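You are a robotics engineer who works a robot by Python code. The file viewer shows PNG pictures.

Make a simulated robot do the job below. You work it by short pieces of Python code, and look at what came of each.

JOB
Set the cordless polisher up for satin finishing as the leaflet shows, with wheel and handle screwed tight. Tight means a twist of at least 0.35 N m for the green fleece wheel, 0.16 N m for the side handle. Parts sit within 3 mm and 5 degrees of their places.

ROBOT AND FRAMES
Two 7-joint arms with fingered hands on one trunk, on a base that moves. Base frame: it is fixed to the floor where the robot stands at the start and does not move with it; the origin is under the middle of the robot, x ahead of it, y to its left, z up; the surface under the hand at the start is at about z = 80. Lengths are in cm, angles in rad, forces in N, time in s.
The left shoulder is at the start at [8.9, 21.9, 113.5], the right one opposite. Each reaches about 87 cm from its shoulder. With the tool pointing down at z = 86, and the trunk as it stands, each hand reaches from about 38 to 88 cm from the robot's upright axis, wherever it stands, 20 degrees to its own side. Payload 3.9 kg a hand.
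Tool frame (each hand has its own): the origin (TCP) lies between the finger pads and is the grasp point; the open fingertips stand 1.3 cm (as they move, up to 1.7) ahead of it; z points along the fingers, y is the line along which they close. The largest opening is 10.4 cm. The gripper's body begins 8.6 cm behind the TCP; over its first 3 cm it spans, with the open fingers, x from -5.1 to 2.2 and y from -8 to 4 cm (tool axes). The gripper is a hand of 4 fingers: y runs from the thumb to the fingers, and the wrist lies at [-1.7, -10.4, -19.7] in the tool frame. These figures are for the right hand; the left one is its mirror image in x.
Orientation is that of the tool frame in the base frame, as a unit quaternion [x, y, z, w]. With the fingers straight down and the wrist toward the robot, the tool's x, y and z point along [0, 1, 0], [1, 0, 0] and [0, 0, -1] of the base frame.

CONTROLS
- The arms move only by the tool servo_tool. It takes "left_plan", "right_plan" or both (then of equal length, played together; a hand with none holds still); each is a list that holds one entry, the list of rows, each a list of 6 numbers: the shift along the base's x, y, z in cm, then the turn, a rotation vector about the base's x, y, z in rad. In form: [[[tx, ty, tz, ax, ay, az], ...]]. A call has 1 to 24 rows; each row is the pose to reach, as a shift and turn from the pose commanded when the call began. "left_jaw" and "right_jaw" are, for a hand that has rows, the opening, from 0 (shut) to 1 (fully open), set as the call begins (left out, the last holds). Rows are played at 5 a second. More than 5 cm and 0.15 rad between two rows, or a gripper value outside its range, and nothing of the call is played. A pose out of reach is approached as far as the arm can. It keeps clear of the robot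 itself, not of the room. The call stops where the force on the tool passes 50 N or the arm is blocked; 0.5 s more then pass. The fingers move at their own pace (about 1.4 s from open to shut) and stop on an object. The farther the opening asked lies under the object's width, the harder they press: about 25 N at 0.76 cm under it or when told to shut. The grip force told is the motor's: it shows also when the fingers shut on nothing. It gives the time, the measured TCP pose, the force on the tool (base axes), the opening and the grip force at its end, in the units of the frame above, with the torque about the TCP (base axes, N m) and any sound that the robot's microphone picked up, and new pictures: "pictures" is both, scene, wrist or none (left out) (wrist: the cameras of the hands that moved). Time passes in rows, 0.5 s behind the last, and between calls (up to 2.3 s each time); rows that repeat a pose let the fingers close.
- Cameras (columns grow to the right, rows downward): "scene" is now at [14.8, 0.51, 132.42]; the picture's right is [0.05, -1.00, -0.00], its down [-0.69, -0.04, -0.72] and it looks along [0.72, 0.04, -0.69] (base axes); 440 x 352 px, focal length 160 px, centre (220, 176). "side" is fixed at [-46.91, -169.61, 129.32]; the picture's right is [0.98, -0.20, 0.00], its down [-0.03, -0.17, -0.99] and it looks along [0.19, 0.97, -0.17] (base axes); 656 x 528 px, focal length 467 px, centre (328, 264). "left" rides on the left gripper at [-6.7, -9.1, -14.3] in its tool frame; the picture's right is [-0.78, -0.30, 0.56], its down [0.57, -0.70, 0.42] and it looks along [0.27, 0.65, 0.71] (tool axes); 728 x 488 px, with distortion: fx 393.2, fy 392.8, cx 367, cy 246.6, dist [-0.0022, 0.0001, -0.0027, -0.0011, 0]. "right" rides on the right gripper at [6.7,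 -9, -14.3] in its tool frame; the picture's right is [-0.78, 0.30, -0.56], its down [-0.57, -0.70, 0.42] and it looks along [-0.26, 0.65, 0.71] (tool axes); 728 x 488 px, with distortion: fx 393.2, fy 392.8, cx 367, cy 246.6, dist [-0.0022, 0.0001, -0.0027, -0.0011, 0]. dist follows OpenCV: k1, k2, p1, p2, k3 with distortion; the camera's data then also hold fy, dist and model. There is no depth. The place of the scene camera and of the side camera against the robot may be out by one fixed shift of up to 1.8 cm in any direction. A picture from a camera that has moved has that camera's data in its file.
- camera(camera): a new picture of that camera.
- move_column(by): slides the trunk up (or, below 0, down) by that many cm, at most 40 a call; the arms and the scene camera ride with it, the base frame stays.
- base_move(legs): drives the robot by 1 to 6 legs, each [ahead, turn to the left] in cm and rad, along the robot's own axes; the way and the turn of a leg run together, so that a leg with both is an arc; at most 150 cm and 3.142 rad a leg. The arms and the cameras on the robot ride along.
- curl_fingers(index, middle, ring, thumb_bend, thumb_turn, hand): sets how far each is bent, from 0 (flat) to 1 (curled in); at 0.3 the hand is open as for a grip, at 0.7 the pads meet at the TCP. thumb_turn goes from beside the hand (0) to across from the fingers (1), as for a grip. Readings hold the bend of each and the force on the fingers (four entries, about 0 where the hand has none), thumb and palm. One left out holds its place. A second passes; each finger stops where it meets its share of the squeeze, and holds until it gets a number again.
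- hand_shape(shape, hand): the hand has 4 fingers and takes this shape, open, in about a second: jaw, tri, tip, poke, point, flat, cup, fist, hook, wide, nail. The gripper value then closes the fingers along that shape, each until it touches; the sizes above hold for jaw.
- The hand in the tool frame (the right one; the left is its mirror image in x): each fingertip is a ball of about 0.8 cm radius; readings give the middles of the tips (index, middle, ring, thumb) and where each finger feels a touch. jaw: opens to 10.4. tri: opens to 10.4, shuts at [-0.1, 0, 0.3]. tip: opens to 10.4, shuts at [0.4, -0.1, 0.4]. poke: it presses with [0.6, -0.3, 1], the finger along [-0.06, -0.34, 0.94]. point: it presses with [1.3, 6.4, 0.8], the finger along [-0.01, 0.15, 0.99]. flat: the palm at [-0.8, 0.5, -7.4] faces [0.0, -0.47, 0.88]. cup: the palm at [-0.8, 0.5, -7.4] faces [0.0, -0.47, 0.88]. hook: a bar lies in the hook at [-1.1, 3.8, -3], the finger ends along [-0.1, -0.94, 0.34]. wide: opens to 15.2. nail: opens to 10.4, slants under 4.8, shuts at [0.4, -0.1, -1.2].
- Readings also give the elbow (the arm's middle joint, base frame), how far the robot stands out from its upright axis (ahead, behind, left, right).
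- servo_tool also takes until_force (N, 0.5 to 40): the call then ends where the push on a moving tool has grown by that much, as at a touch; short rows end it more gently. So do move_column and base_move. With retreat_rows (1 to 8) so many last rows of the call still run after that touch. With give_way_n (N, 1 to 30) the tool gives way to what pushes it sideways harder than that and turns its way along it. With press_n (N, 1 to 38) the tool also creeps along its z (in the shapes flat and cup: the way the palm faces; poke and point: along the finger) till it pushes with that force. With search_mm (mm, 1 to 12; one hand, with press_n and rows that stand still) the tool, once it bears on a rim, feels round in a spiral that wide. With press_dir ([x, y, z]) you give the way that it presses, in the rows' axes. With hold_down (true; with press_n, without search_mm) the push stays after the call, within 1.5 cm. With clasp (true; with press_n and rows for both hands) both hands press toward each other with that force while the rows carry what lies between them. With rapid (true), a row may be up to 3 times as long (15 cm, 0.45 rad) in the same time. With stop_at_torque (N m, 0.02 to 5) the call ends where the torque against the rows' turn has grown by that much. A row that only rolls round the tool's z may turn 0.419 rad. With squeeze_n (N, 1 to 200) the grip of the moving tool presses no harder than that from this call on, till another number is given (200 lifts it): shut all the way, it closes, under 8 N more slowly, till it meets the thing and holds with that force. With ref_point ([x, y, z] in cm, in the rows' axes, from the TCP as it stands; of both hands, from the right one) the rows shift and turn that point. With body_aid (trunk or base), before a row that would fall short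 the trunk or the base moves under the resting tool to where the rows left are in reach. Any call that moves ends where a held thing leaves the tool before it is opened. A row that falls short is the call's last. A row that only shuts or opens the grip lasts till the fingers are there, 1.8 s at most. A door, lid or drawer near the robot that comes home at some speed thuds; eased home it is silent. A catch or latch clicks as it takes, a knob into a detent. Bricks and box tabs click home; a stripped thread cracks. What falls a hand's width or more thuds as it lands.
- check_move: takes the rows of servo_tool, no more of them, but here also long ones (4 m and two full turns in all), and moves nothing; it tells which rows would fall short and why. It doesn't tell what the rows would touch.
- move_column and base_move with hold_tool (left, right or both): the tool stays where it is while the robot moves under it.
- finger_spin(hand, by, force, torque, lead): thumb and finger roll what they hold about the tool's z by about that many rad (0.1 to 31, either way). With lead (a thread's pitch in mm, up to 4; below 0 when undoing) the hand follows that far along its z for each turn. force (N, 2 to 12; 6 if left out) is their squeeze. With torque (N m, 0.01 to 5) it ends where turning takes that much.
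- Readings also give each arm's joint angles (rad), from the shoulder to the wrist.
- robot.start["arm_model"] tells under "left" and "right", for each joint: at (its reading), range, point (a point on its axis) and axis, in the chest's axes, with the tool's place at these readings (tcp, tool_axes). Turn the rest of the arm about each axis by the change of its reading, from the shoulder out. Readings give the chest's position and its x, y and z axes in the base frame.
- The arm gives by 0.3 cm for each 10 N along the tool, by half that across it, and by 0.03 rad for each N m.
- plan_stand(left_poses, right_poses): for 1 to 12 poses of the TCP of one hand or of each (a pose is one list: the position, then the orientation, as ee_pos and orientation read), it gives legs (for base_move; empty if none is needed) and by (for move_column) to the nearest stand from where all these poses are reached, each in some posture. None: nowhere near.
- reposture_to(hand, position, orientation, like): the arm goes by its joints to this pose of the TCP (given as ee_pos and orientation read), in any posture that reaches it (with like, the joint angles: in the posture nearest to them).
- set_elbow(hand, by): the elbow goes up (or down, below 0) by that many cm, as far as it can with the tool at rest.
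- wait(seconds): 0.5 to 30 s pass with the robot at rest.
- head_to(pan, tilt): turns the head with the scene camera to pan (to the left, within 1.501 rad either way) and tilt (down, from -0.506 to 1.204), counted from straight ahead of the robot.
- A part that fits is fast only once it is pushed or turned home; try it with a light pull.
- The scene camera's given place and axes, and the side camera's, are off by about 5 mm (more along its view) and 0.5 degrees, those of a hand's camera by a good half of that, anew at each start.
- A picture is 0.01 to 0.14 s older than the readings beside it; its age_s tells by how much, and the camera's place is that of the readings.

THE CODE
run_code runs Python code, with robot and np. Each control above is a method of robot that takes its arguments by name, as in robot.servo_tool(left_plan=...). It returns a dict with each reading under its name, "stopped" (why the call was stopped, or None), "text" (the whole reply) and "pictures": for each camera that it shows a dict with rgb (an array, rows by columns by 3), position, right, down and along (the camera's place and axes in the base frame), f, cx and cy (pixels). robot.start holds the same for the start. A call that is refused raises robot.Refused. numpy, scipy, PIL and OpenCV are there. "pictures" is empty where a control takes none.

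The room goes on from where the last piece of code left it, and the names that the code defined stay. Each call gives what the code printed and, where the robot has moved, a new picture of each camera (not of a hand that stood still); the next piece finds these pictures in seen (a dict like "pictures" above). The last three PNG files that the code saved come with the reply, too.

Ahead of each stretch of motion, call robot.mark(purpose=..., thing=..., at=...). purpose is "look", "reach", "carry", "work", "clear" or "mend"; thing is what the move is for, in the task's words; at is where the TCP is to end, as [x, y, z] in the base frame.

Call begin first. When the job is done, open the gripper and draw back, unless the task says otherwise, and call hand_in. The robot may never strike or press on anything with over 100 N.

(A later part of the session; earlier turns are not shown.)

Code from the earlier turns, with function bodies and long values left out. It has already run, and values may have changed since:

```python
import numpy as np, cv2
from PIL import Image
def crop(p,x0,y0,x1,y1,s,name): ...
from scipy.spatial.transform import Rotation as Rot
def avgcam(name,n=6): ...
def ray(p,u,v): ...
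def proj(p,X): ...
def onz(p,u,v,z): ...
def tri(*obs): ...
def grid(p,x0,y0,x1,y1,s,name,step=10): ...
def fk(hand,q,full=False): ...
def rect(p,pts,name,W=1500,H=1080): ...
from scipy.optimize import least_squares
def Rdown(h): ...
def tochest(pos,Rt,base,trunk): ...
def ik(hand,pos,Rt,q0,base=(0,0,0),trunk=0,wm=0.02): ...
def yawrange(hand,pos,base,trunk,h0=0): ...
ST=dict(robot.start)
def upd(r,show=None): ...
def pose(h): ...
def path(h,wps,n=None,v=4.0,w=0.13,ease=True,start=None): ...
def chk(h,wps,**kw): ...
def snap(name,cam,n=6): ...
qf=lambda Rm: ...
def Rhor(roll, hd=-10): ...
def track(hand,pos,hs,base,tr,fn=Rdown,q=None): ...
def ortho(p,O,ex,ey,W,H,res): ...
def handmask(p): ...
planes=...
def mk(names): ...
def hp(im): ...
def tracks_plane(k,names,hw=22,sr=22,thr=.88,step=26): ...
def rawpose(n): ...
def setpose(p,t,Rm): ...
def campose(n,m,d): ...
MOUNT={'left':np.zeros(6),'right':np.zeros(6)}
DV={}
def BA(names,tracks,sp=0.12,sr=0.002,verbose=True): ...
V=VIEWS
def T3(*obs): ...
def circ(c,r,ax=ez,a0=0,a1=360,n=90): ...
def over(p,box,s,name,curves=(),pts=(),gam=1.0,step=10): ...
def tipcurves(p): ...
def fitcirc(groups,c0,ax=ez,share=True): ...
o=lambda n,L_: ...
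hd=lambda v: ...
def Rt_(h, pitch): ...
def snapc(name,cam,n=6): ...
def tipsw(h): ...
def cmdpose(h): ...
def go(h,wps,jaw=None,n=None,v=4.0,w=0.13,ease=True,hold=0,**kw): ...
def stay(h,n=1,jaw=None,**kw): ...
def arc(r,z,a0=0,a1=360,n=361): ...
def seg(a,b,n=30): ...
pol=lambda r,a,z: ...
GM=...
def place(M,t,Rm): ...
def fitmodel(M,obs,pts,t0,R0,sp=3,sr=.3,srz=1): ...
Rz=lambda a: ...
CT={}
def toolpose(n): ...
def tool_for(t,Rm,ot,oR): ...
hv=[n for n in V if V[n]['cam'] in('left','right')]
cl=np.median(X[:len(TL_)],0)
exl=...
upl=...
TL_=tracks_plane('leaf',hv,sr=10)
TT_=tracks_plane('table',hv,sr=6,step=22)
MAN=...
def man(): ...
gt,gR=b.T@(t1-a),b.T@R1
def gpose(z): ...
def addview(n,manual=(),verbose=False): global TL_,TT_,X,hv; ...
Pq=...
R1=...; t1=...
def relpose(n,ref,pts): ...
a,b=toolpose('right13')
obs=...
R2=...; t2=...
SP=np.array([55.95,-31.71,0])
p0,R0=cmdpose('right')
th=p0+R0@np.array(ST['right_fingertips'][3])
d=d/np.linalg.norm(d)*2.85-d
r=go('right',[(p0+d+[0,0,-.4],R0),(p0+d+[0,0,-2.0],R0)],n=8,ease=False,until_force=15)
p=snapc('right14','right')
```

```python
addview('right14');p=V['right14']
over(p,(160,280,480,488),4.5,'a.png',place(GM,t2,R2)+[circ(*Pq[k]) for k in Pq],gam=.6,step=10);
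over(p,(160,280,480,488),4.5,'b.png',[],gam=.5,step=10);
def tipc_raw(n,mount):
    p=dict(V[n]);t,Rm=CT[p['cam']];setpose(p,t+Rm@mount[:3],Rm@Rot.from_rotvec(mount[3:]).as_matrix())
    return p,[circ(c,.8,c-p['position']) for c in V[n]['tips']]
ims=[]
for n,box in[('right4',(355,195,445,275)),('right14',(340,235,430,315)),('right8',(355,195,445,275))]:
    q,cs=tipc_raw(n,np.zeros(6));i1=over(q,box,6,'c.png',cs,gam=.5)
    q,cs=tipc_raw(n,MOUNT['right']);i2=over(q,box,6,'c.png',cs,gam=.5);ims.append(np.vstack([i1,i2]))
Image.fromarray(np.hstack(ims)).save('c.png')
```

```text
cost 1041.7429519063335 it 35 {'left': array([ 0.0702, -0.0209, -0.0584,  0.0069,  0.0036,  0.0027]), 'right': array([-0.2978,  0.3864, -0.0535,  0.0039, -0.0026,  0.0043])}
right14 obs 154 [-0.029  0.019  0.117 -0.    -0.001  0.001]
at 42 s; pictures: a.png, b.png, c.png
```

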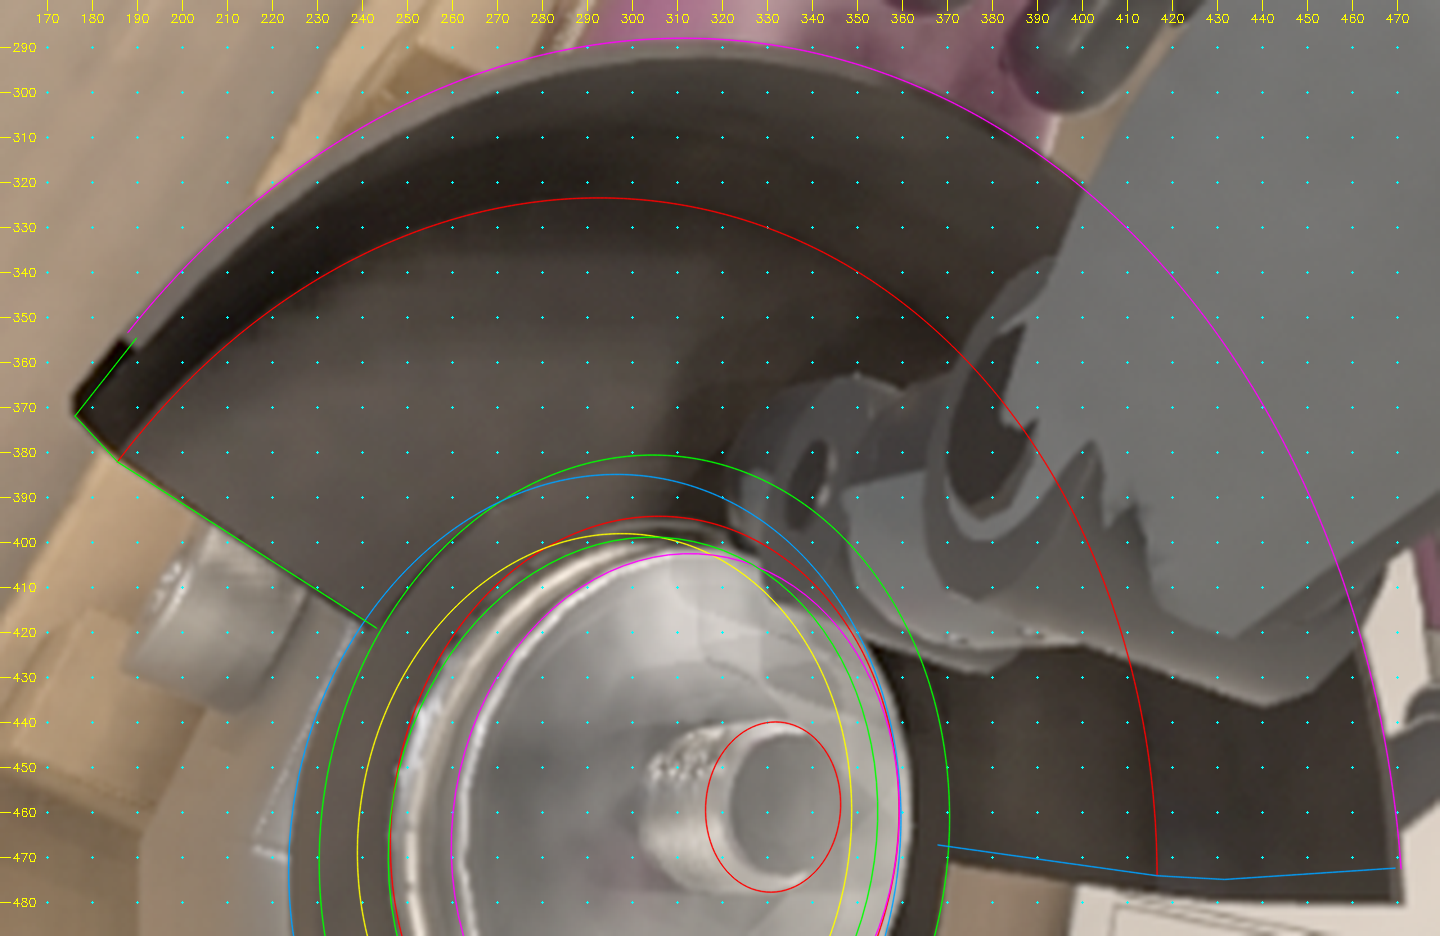

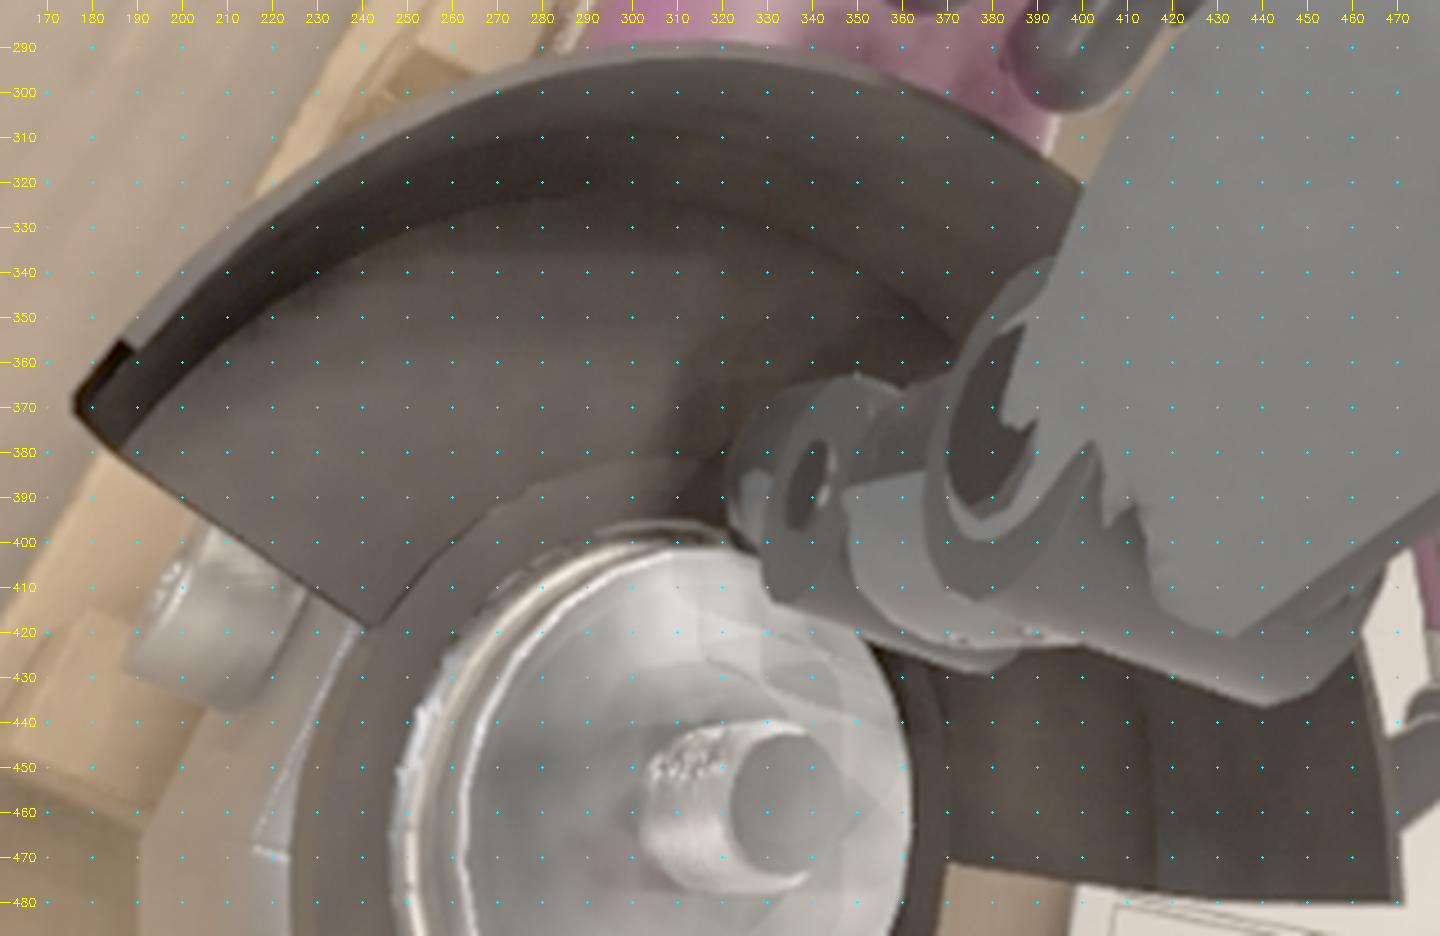

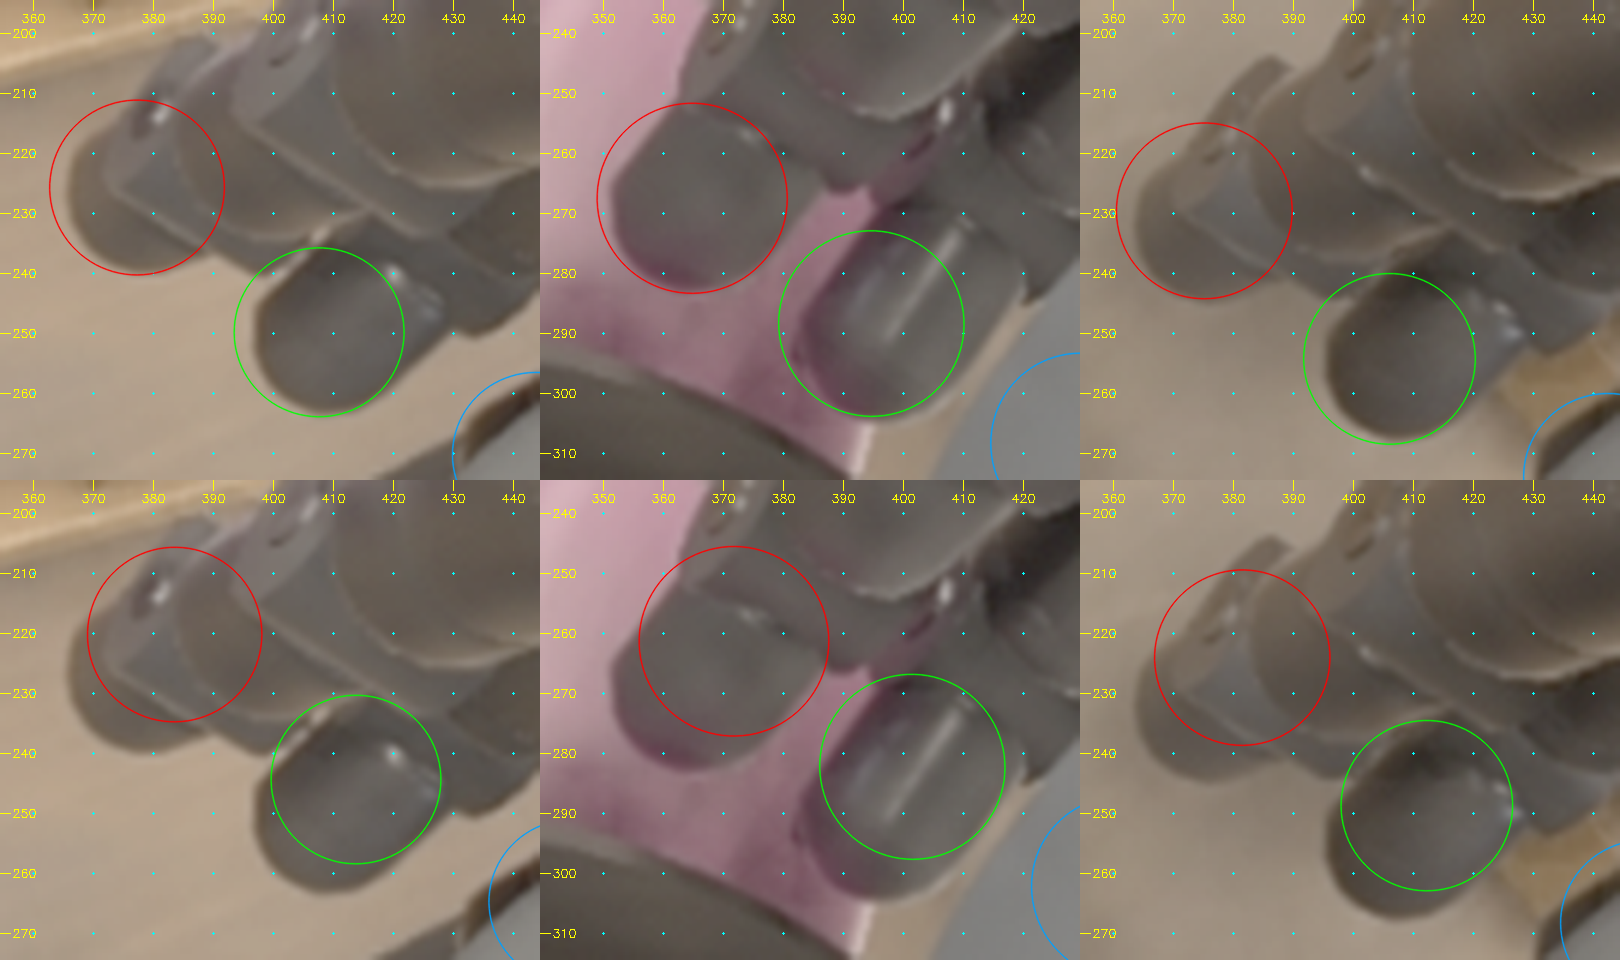

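```python
TIPOBS={'right':[(V['right4']['tips'][0],380.7,225.5),(V['right4']['tips'][1],411,249.5),(V['right14']['tips'][0],367.3,267.3),(V['right14']['tips'][1],397.5,288.8),(V['right8']['tips'][0],378,229.7),(V['right8']['tips'][1],409.5,253.8)],'left':[]}
PL={'zt':80.0,'leaf':np.array([0,0,0.])}
from scipy.sparse import lil_matrix,diags
from scipy.sparse.linalg import spsolve
from scipy.optimize._numdiff import approx_derivative,group_columns
nl0=np.array([-0.8551,0.1357,0.5004]);nl0/=np.linalg.norm(nl0);cl0=np.array([76.,-25,92]);cl0=cl0-nl0*((cl0-cl)@nl0)
def BA2(names,tracks,sp=0.1,sr=0.0015,verbose=True):
    nv=len(names);idx={n:i for i,n in enumerate(names)};ob={n:([],[]) for n in names}
    for j,(k,X_,obs) in enumerate(tracks):
        for n,u,v in obs:
            if n in ob:ob[n][0].append(j);ob[n][1].append((u,v))
    X0=np.array([t[1] for t in tracks],float);kind=np.array([t[0] for t in tracks]);it_=kind=='table';il=kind=='leaf';G0=16
    def unpack(x):return {'left':x[:6],'right':x[6:12]},x[12:16],x[G0:G0+6*nv].reshape(nv,6),x[G0+6*nv:].reshape(-1,3)
    rob=lambda e:e*np.sqrt(np.log1p(e*e+1e-9)/(e*e+1e-9))
    def f(x):
        M,g,D,X_=unpack(x);out=[]
        for n in names:
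            if ob[n][0]:
                p=dict(V[n]);setpose(p,*campose(n,M[p['cam']],D[idx[n]]))
                out.append(rob((proj(p,X_[ob[n][0]])-np.array(ob[n][1]))/0.5).ravel())
        d=X_-cl0;pe=np.where(it_,X_[:,2]-g[0],np.where(il,d@nl0-g[1]-g[2]*(d@exl)-g[3]*(d@upl),0))
        out.append(rob(pe/.05))
        out.append((x[:12].reshape(2,6)/np.r_[[.2]*3,[.004]*3]).ravel());out.append((g-[80,0,0,0])/[.5,2,.1,.1])
        out.append((D/np.r_[[sp]*3,[sr]*3]).ravel());out.append(((X_-X0)/5).ravel())
        for h in('left','right'):
            if TIPOBS[h]:
                p=dict(V[h+'0']);t,Rm=CT[h];setpose(p,t+Rm@M[h][:3],Rm@Rot.from_rotvec(M[h][3:]).as_matrix())
                out.append(((proj(p,np.array([a[0] for a in TIPOBS[h]]))-np.array([a[1:] for a in TIPOBS[h]]))/1.5).ravel())
        return np.concatenate(out)
    x0=np.r_[MOUNT['left'],MOUNT['right'],PL['zt'],PL['leaf'],np.concatenate([DV.get(n,np.zeros(6)) for n in names]),X0.ravel()]
    m=len(f(x0));S=lil_matrix((m,len(x0)),dtype=int);r=0;P0=G0+6*nv
    for n in names:
        c=0 if V[n]['cam']=='left' else 6
        for j in ob[n][0]:
            S[r:r+2,c:c+6]=1;S[r:r+2,G0+6*idx[n]:G0+6+6*idx[n]]=1;S[r:r+2,P0+3*j:P0+3+3*j]=1;r+=2
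    for j in range(len(tracks)):S[r,12:16]=1;S[r,P0+3*j:P0+3+3*j]=1;r+=1
    for i in range(len(x0)):S[r+i,i]=1
    S[r+len(x0):,:12]=1
    S=S.tocsr();g=group_columns(S);x=x0;lam=1e-5;c0=np.sum(f(x)**2)
    for it in range(40):
        J=approx_derivative(f,x,method='2-point',sparsity=(S,g),abs_step=1e-6);rr=f(x);H=(J.T@J).tocsc()
        for k in range(8):
            dx=spsolve(H+lam*diags(H.diagonal()).tocsc(),-J.T@rr);c1=np.sum(f(x+dx)**2)
            if c1<c0:lam=max(lam/10,1e-10);break
            lam*=10
        if c1>=c0:break
        x=x+dx;done=c0-c1<2e-2;c0=c1
        if done:break
    M,g,D,X_=unpack(x);MOUNT.update(M);PL['zt']=g[0];PL['leaf']=g[1:]
    for n in names:
        DV[n]=D[idx[n]];setpose(V[n],*campose(n,M[V[n]['cam']],DV[n]))
        if verbose and ob[n][0]:
            e=np.linalg.norm(proj(V[n],X_[ob[n][0]])-np.array(ob[n][1]),axis=1);print(n,len(e),'med',np.median(e).round(2),'d',DV[n][:3].round(2),DV[n][3:].round(4))
    print('cost',round(c0),'it',it,{k:v.round(4) for k,v in M.items()},'planes',g.round(3));return X_
def wide_ok(t,minang=8):
    ds=np.array([ray(V[n],u,v)[1] for n,u,v in t[2]]);return np.degrees(np.arccos(np.clip((ds@ds.T).min(),-1,1)))>minang
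def retrack():
    global TL_,TT_
    O=planes['table'][0].copy();O[2]=PL['zt'];planes['table']=(O,)+planes['table'][1:]
    O=planes['leaf'][0];O=O-nl0*((O-cl0)@nl0-PL['leaf'][0]);planes['leaf']=(O,)+planes['leaf'][1:]
    mk(hv);TL_=[t for t in tracks_plane('leaf',hv,sr=10) if wide_ok(t)];TT_=[]
    for t in tracks_plane('table',hv,sr=6,step=22):
        if wide_ok(t):
            Xt,e=T3(*t[2])
            if abs(Xt[2]-PL['zt'])<.25 and max(e)<.12:TT_.append(t)
hv=[n for n in V if V[n]['cam'] in('left','right') and n not in('right13',)]
PL['zt']=79.5
for k in range(2):
    retrack();print(len(TL_),len(TT_));X=BA2(hv,TL_+TT_+man()*2,verbose=k==1)
print(X[-len(MAN):].round(2))
ims=[]
for n in('left0','left2'):
    q,cs=tipc_raw(n,np.zeros(6));i1=over(q,(290,195,380,275),6,'c.png',cs,gam=.5)
    q,cs=tipc_raw(n,MOUNT['left']);i2=over(q,(290,195,380,275),6,'c.png',cs,gam=.5);ims.append(np.vstack([i1,i2]))
Image.fromarray(np.hstack(ims)).save('c.png')
```

```text
241 44
cost 83 it 15 {'left': array([ 0.0022, -0.1808, -0.1308,  0.0033,  0.0036,  0.0002]), 'right': array([-0.1298,  0.0998, -0.1233,  0.004 , -0.002 ,  0.0014])} planes [ 7.9883e+01 -2.7000e-02  1.0000e-03 -1.0000e-03]
235 71
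left0 138 med 0.06 d [ 0.13 -0.05 -0.08] [-0.0007 -0.001  -0.0003]
right0 221 med 0.03 d [-0.01  0.02 -0.09] [0.     0.0005 0.0004]
left1 225 med 0.04 d [0.01 0.   0.1 ] [-0.0004 -0.0004  0.0007]
right1 217 med 0.03 d [-0.01  0.03  0.06] [ 0.     -0.0004 -0.0004]
right2 226 med 0.04 d [ 0.07  0.01 -0.09] [-0.0001  0.0001  0.0007]
left2 112 med 0.03 d [-0.09  0.04  0.04] [ 0.0008  0.0012 -0.0004]
right3 156 med 0.04 d [-0.05 -0.01 -0.03] [ 0.0002 -0.      0.    ]
left3 115 med 0.04 d [-0.05 -0.04 -0.01] [-0.0001  0.0001 -0.0004]
right4 36 med 0.06 d [0.02 0.01 0.03] [ 0.0004 -0.0003 -0.0002]
right5 13 med 0.16 d [-0.    0.05  0.06] [-0.0006  0.0002  0.0002]
right6 15 med 0.12 d [-0.07  0.03 -0.01] [0.     0.0001 0.0015]
right7 20 med 0.18 d [-0.06  0.03 -0.01] [0.     0.0008 0.0006]
right8 12 med 0.23 d [0.11 0.08 0.02] [ 0.0004 -0.0007 -0.0004]
right9 14 med 0.22 d [ 0.03 -0.07  0.03] [ 0.0002 -0.0001 -0.0004]
right10 34 med 0.08 d [-0.05 -0.05 -0.06] [-0.0008  0.0004 -0.0004]
right11 59 med 0.08 d [-0.    0.04 -0.04] [-0.0007  0.0007 -0.0007]
right12 49 med 0.08 d [ 0.06 -0.05  0.06] [ 0.0006 -0.0007 -0.0008]
right14 47 med 0.07 d [-0.03 -0.08  0.04] [ 0.0001  0.0004 -0.0001]
cost 131 it 4 {'left': array([ 1.990e-02, -1.737e-01, -1.589e-01,  3.500e-03,  3.000e-03,
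       -1.000e-04]), 'right': array([-0.1297,  0.1116, -0.1421,  0.0045, -0.0018,  0.0014])} planes [ 7.9901e+01 -5.2000e-02  0.0000e+00 -0.0000e+00]
[[ 48.87  -2.69  81.02]
 [ 39.88  -8.8   81.04]
 [ 47.72 -10.03  81.07]
 [ 41.09  -1.48  81.08]
 [ 52.23   1.44  81.41]
 [ 55.93 -31.61  93.42]
 [ 54.6   -9.26  80.75]]
at 42 s; pictures: c.png
```

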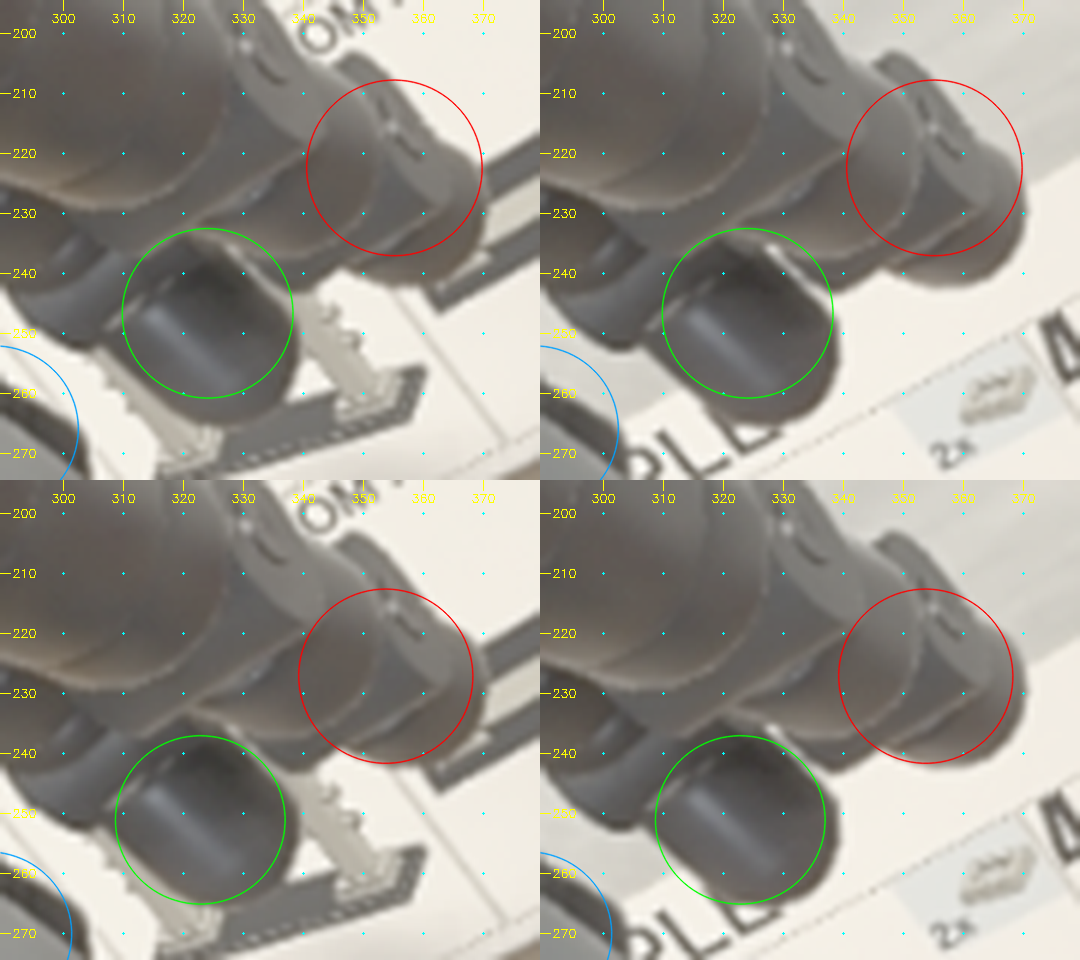

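```python
TIPOBS['left']=[(V['left0']['tips'][0],355.8,228),(V['left0']['tips'][1],325,251.5)]*2
X=BA2(hv,TL_+TT_+man()*2,verbose=False)
PG=[('flange',2.1,92,o('right0',[(226.6,372),(247,394.7),(247,350.7),(267.8,372),(233,388.5),(262,388),(233,357),(262,357)])+o('right4',[(435,105),(428,112.5),(420,111),(410,104),(402,92),(401,82),(407,78)])+o('right11',[(307,465),(303,446),(290,429),(305,484)])+o('right12',[(259,478),(265,450),(280,430),(313,415),(340,424),(355,445),(361.3,472)])+o('right14',[(261.5,465),(270,432),(290,409),(310,401),(362,460),(358,435)])),
 ('pin',.55,93.5,o('right0',[(253,363.6),(253,375.7),(247.3,370),(259,370)])+o('right4',[(424,79.5),(426,84.5),(431,87.5)])+o('right11',[(291.3,467),(279,452.7),(277,483.5),(266,469)])+o('right12',[(332,455),(317.5,476),(347,474)])+o('right14',[(333,440),(332,477),(319,459),(349,459)])),
 ('collar',2.3,91.2,o('right0',[(221,374),(243,399.3),(228,392),(225,361)])+o('right4',[(392.5,89),(400,106),(412,117),(422,120)])+o('right11',[(211,475),(215,452),(226,435),(272,418)])+o('right12',[(247,480),(255,448),(270,427),(290,414)]))]
Pq=fitcirc(PG,(56,-31.6,0))
# guard model check at its first place, then its seat
tA,RA=fitmodel(GM,[('right4','in',[(207,366.7),(245.2,403),(165.7,411),(202,447.7),(230,373.5),(175,437),(180,379),(230,435.5)]),('right4','out',[(155.3,412),(200,458),(210,358.3),(254,403)]),('right4','rim',[(215,298.7),(250,306),(280,323.5),(300,350),(314,400)]),('right3','rim',[(90,347),(105,366),(113.7,400),(108,432),(90,466)]),('right3','in',[(5,388.3),(42.7,418),(30,394),(20,457)]),('right4','endP',[(190,341),(194,358)]),('right4','endM',[(240,453),(255,472)])],[],np.array([44.5,-5,81.8]),Rz(-99))
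p=V['right14']
obs=[('right14','rim',[(210,329),(240,307.5),(270,294.5),(300,289),(340,291),(380,308),(463,430),(470,465)]),
 ('right14','in',[(246.5,470),(250,445),(260,424),(284,401),(305,395.5)]),('right14','out',[(244,418),(255,405),(278,388),(305,381),(370.5,460)]),
 ('right14','outb',[(223.5,475),(228,445)]),
 ('right14','endP',[(238,417.5),(210,397.5),(190,383)]),('right14','endM',[(372,471),(398,475.5)])]
t3,R3=fitmodel(GM,obs,[('right14',pol(6.12,80,2.7),186,354.5),('right14',pol(6.12,80,.3),175,369),('right14',pol(6.12,-80,2.7),472,480.5)],np.array([55.95,-31.65,91.1]),Rz(81),sp=.3,sr=.05)
over(p,(160,280,480,488),4.5,'a.png',place(GM,t3,R3),gam=.6,step=10);
for n,u,v in[('scene0',113.5,190),('scene2',116.5,243),('scene3',127.5,254.5)]:print(onz(V[n],u,v,84.5).round(1))
print(proj(V['scene3'],[[48.87,-2.69,81.02],[54.6,-9.26,80.75],[52.23,1.44,81.41],[55.93,-31.61,93.42]]))
over(V['scene3'],(100,225,330,330),6,'b.png',[],[[54.6,-9.26,80.75],[52.23,1.44,81.41]],gam=.8,step=10);
over(V['scene0'],(85,165,145,220),16,'c.png',[],[],gam=.8,step=10);
```

```text
cost 133 it 9 {'left': array([-7.860e-02, -1.978e-01, -1.899e-01,  3.600e-03,  3.200e-03,
        1.000e-04]), 'right': array([-0.1268,  0.1075, -0.1795,  0.0044, -0.0017,  0.0015])} planes [ 7.9906e+01 -6.6000e-02  0.0000e+00 -0.0000e+00]
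flange [ 55.96 -31.61  91.9 ] 2.05
pin [ 55.96 -31.61  93.45] 0.58
collar [ 55.96 -31.61  91.13] 2.29
rms 0.69
t [44.51 -5.01 81.65] heading -99.7 z [ 0.044 -0.     0.999] rms 0.43 sd [0.019 0.026 0.087 0.016 0.026 0.01 ]
t [ 55.98 -31.6   91.05] heading 82.1 z [-0.01   0.013  1.   ] rms 0.89 sd [0.02  0.017 0.055 0.009 0.01  0.003]
[54.5 44.9 84.5]
[54.2 44.8 84.5]
[53.5 43.8 84.5]
[[229.87077344 274.51240385]
 [244.20388533 261.43931036]
 [220.78669698 265.23964175]
 [302.39996067 250.04296606]]
at 42 s; pictures: a.png, b.png, c.png
```

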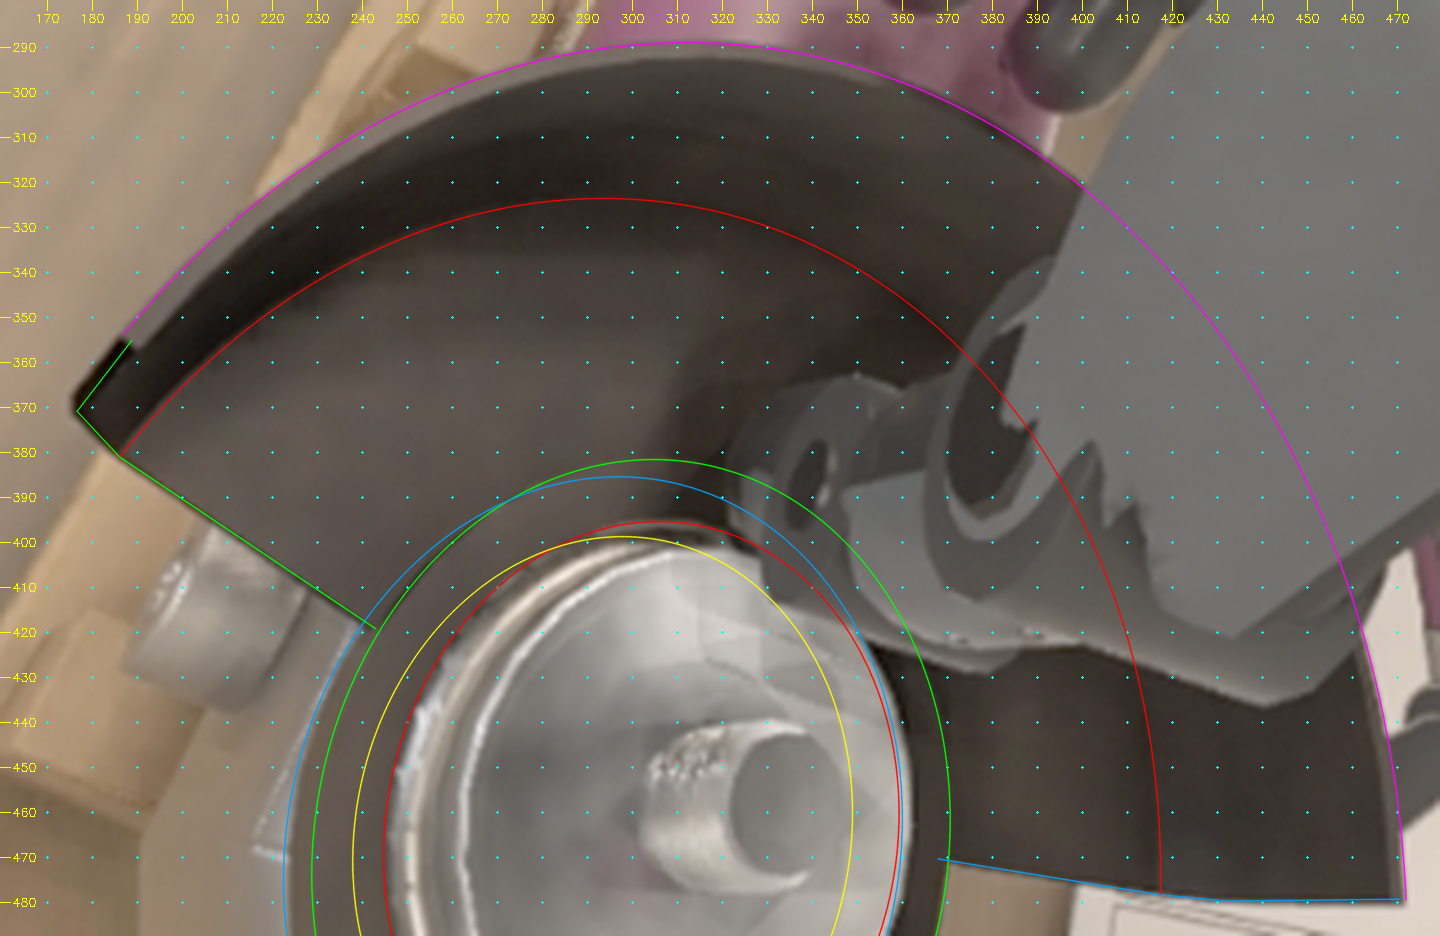

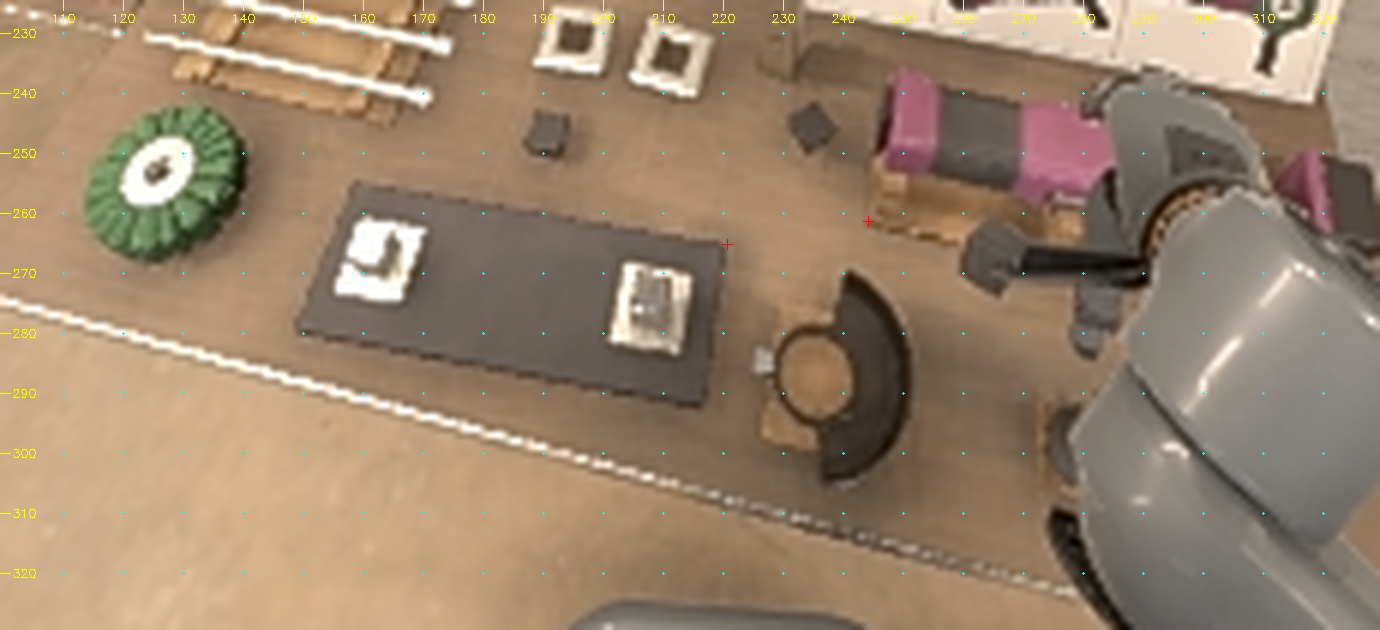

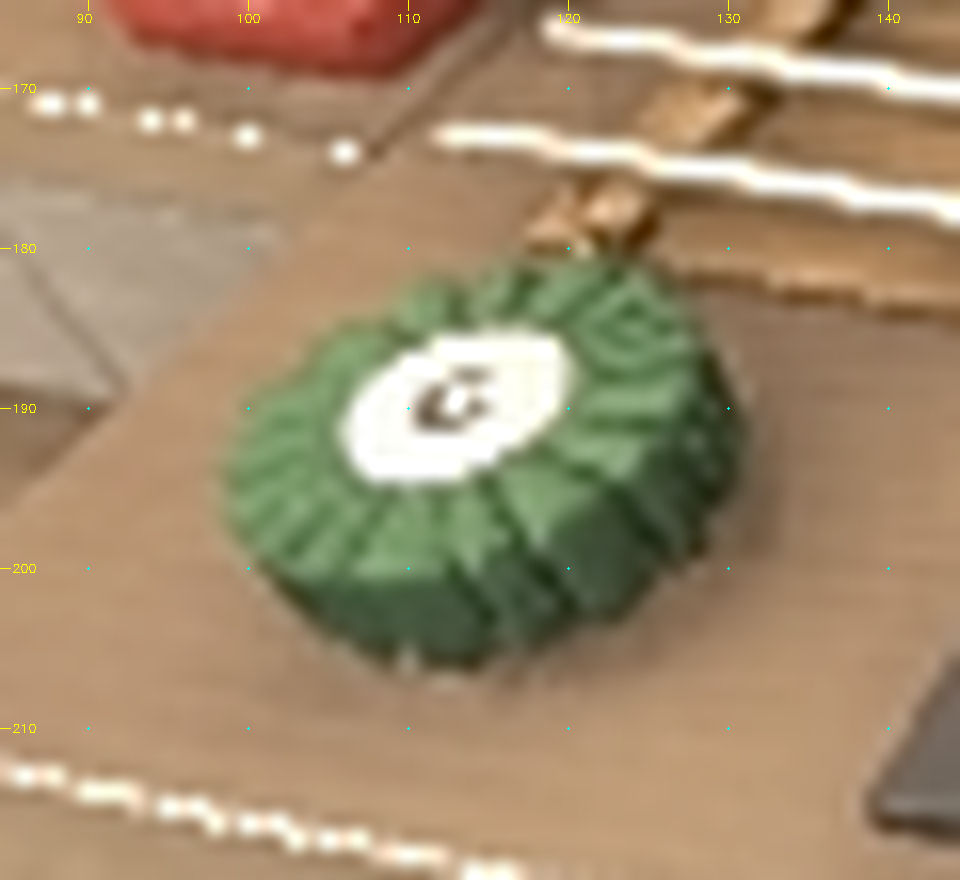

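```python
SP=np.array([55.96,-31.61,0])
def go2(wl,wr,jl=None,jr=None,n=None,**kw):
    sl,sr_=cmdpose('left'),cmdpose('right')
    if n is None:n=max(len(path('left',wl,start=sl)),len(path('right',wr,start=sr_)))
    a=dict(left_plan=[path('left',wl,n,start=sl)],right_plan=[path('right',wr,n,start=sr_)])
    if kw.pop('check',False):print(n,robot.check_move(**a)['text']);return
    if jl is not None:a['left_jaw']=jl
    if jr is not None:a['right_jaw']=jr
    return upd(robot.servo_tool(**a,**kw),'both')
p0,R0=cmdpose('right')
wr=[(p0+[0,0,3],R0),(p0+[-2,-5,8],Rdown(70)),((46,-49,104),Rdown(50))]
wl=[((53.5,45.5,116),Rdown(10))]
go2(wl,wr,check=True)
robot.mark(purpose='reach',thing='green fleece wheel',at=[53.5,43.8,84])
go2(wl,wr)
upd(robot.move_column(by=-16,hold_tool='right'),'both')
upd(robot.hand_shape(shape='wide',hand='left'),'left')
pl=snapc('left4','left');pr=snapc('right15','right')
over(pl,(0,0,728,488),2,'a.png',[circ([53.5,43.8,z],5) for z in(80,84)],gam=.8,step=50);
over(pr,(0,0,728,488),2,'b.png',place(GM,t3,R3),gam=.8,step=50);
```

```text
14 every row is in reach
left fingertips at the last pose, as now bent (base frame): [[59.6, 45.3, 115.7], [59.3, 47.6, 115.6], [58.9, 49.9, 116.0], [47.6, 44.4, 115.8]]
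right fingertips at the last pose, as now bent (base frame): [[47.2, -46.1, 103.7], [48.8, -47.4, 103.7], [50.4, -48.7, 104.1], [44.1, -51.3, 103.7]]
left pos [ 53.62  45.26 116.08] y [0.985 0.173 0.003] z [ 0.003  0.    -1.   ] F [-0.3, -0.4, -0.6] T [0.02, 0.02, 0.01] open 10.36 grip 0.2 ff [0.0, 0.1, 0.1, 0.0, 0.0, 0.0]
   tips [[-1.21, 5.93, 0.3], [1.12, 5.99, 0.38], [3.48, 6.07, -0.05], [-0.07, -5.93, 0.24]] q [-0.834, 1.204, 0.574, 2.377, 0.925, -0.988, 0.639] elbow [8.13, 48.65, 135.26]
right pos [ 45.94 -49.14 104.08] y [0.643 0.766 0.01 ] z [ 0.005  0.009 -1.   ] F [0.3, 0.5, 0.3] T [0.0, 0.02, -0.02] open 4.45 grip 0.0 ff [0.1, 0.1, 0.0, 0.1, 0.0, 0.0]
   tips [[0.92, 3.03, 0.36], [-1.06, 3.06, 0.36], [-3.2, 3.0, -0.05], [0.01, -3.08, 0.28]] q [0.777, 2.04, -1.56, 1.859, 2.875, -0.661, -1.78] elbow [20.32, -49.6, 150.79]
   stopped: None | t 46.0 base [12.45, 0.26, -0.004] chest [13.12, 0.02, 140.24]
    ["left joints allow a turn about the tool's z of: [3.665, -2.094]", "right joints allow a turn about the tool's z of: [0.873, -2.618]"]
left pos [ 53.83  45.14 100.09] y [0.985 0.173 0.002] z [ 0.001  0.002 -1.   ] F [0.2, -1.1, 0.1] T [0.01, 0.01, 0.04] open 10.36 grip 0.0 ff [0.0, 0.0, 0.1, 0.1, 0.1, 0.0]
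   tips [[-1.21, 5.93, 0.3], [1.12, 5.99, 0.38], [3.48, 6.07, -0.05], [-0.07, -5.93, 0.24]] q [-0.833, 1.208, 0.578, 2.379, 0.927, -0.993, 0.642] elbow [7.84, 48.51, 119.35]
right pos [ 45.95 -49.15 104.2 ] y [0.643 0.766 0.008] z [ 0.003  0.008 -1.   ] F [-0.3, 0.4, 0.1] T [0.0, 0.01, 0.0] open 4.45 grip 0.1 ff [0.0, 0.1, 0.0, 0.0, 0.0, 0.0]
   tips [[0.92, 3.03, 0.36], [-1.06, 3.06, 0.36], [-3.2, 3.0, -0.05], [0.01, -3.08, 0.28]] q [0.881, 2.4, -1.333, 2.026, 2.78, -0.942, -1.47] elbow [12.62, -44.94, 140.34]
   stopped: None | t 49.0 base [12.45, 0.26, -0.004] chest [13.27, 0.05, 124.2]
left pos [ 53.83  45.15 100.07] y [0.985 0.173 0.002] z [ 0.001  0.002 -1.   ] F [0.1, -0.7, -0.2] T [-0.01, 0.02, 0.0] open 14.87 grip 0.1 ff [0.0, 0.1, 0.1, 0.0, 0.0, 0.0]
   tips [[-1.53, 8.04, -1.18], [1.06, 8.09, -1.14], [3.73, 8.0, -1.4], [0.02, -8.47, -1.33]] q [-0.833, 1.208, 0.576, 2.379, 0.927, -0.991, 0.642] elbow [7.84, 48.51, 119.35]
   stopped: None | t 49.9 base [12.45, 0.26, -0.004] chest [13.27, 0.04, 124.21]
at 50 s; pictures: scene, right, left, side, a.png, b.png
```

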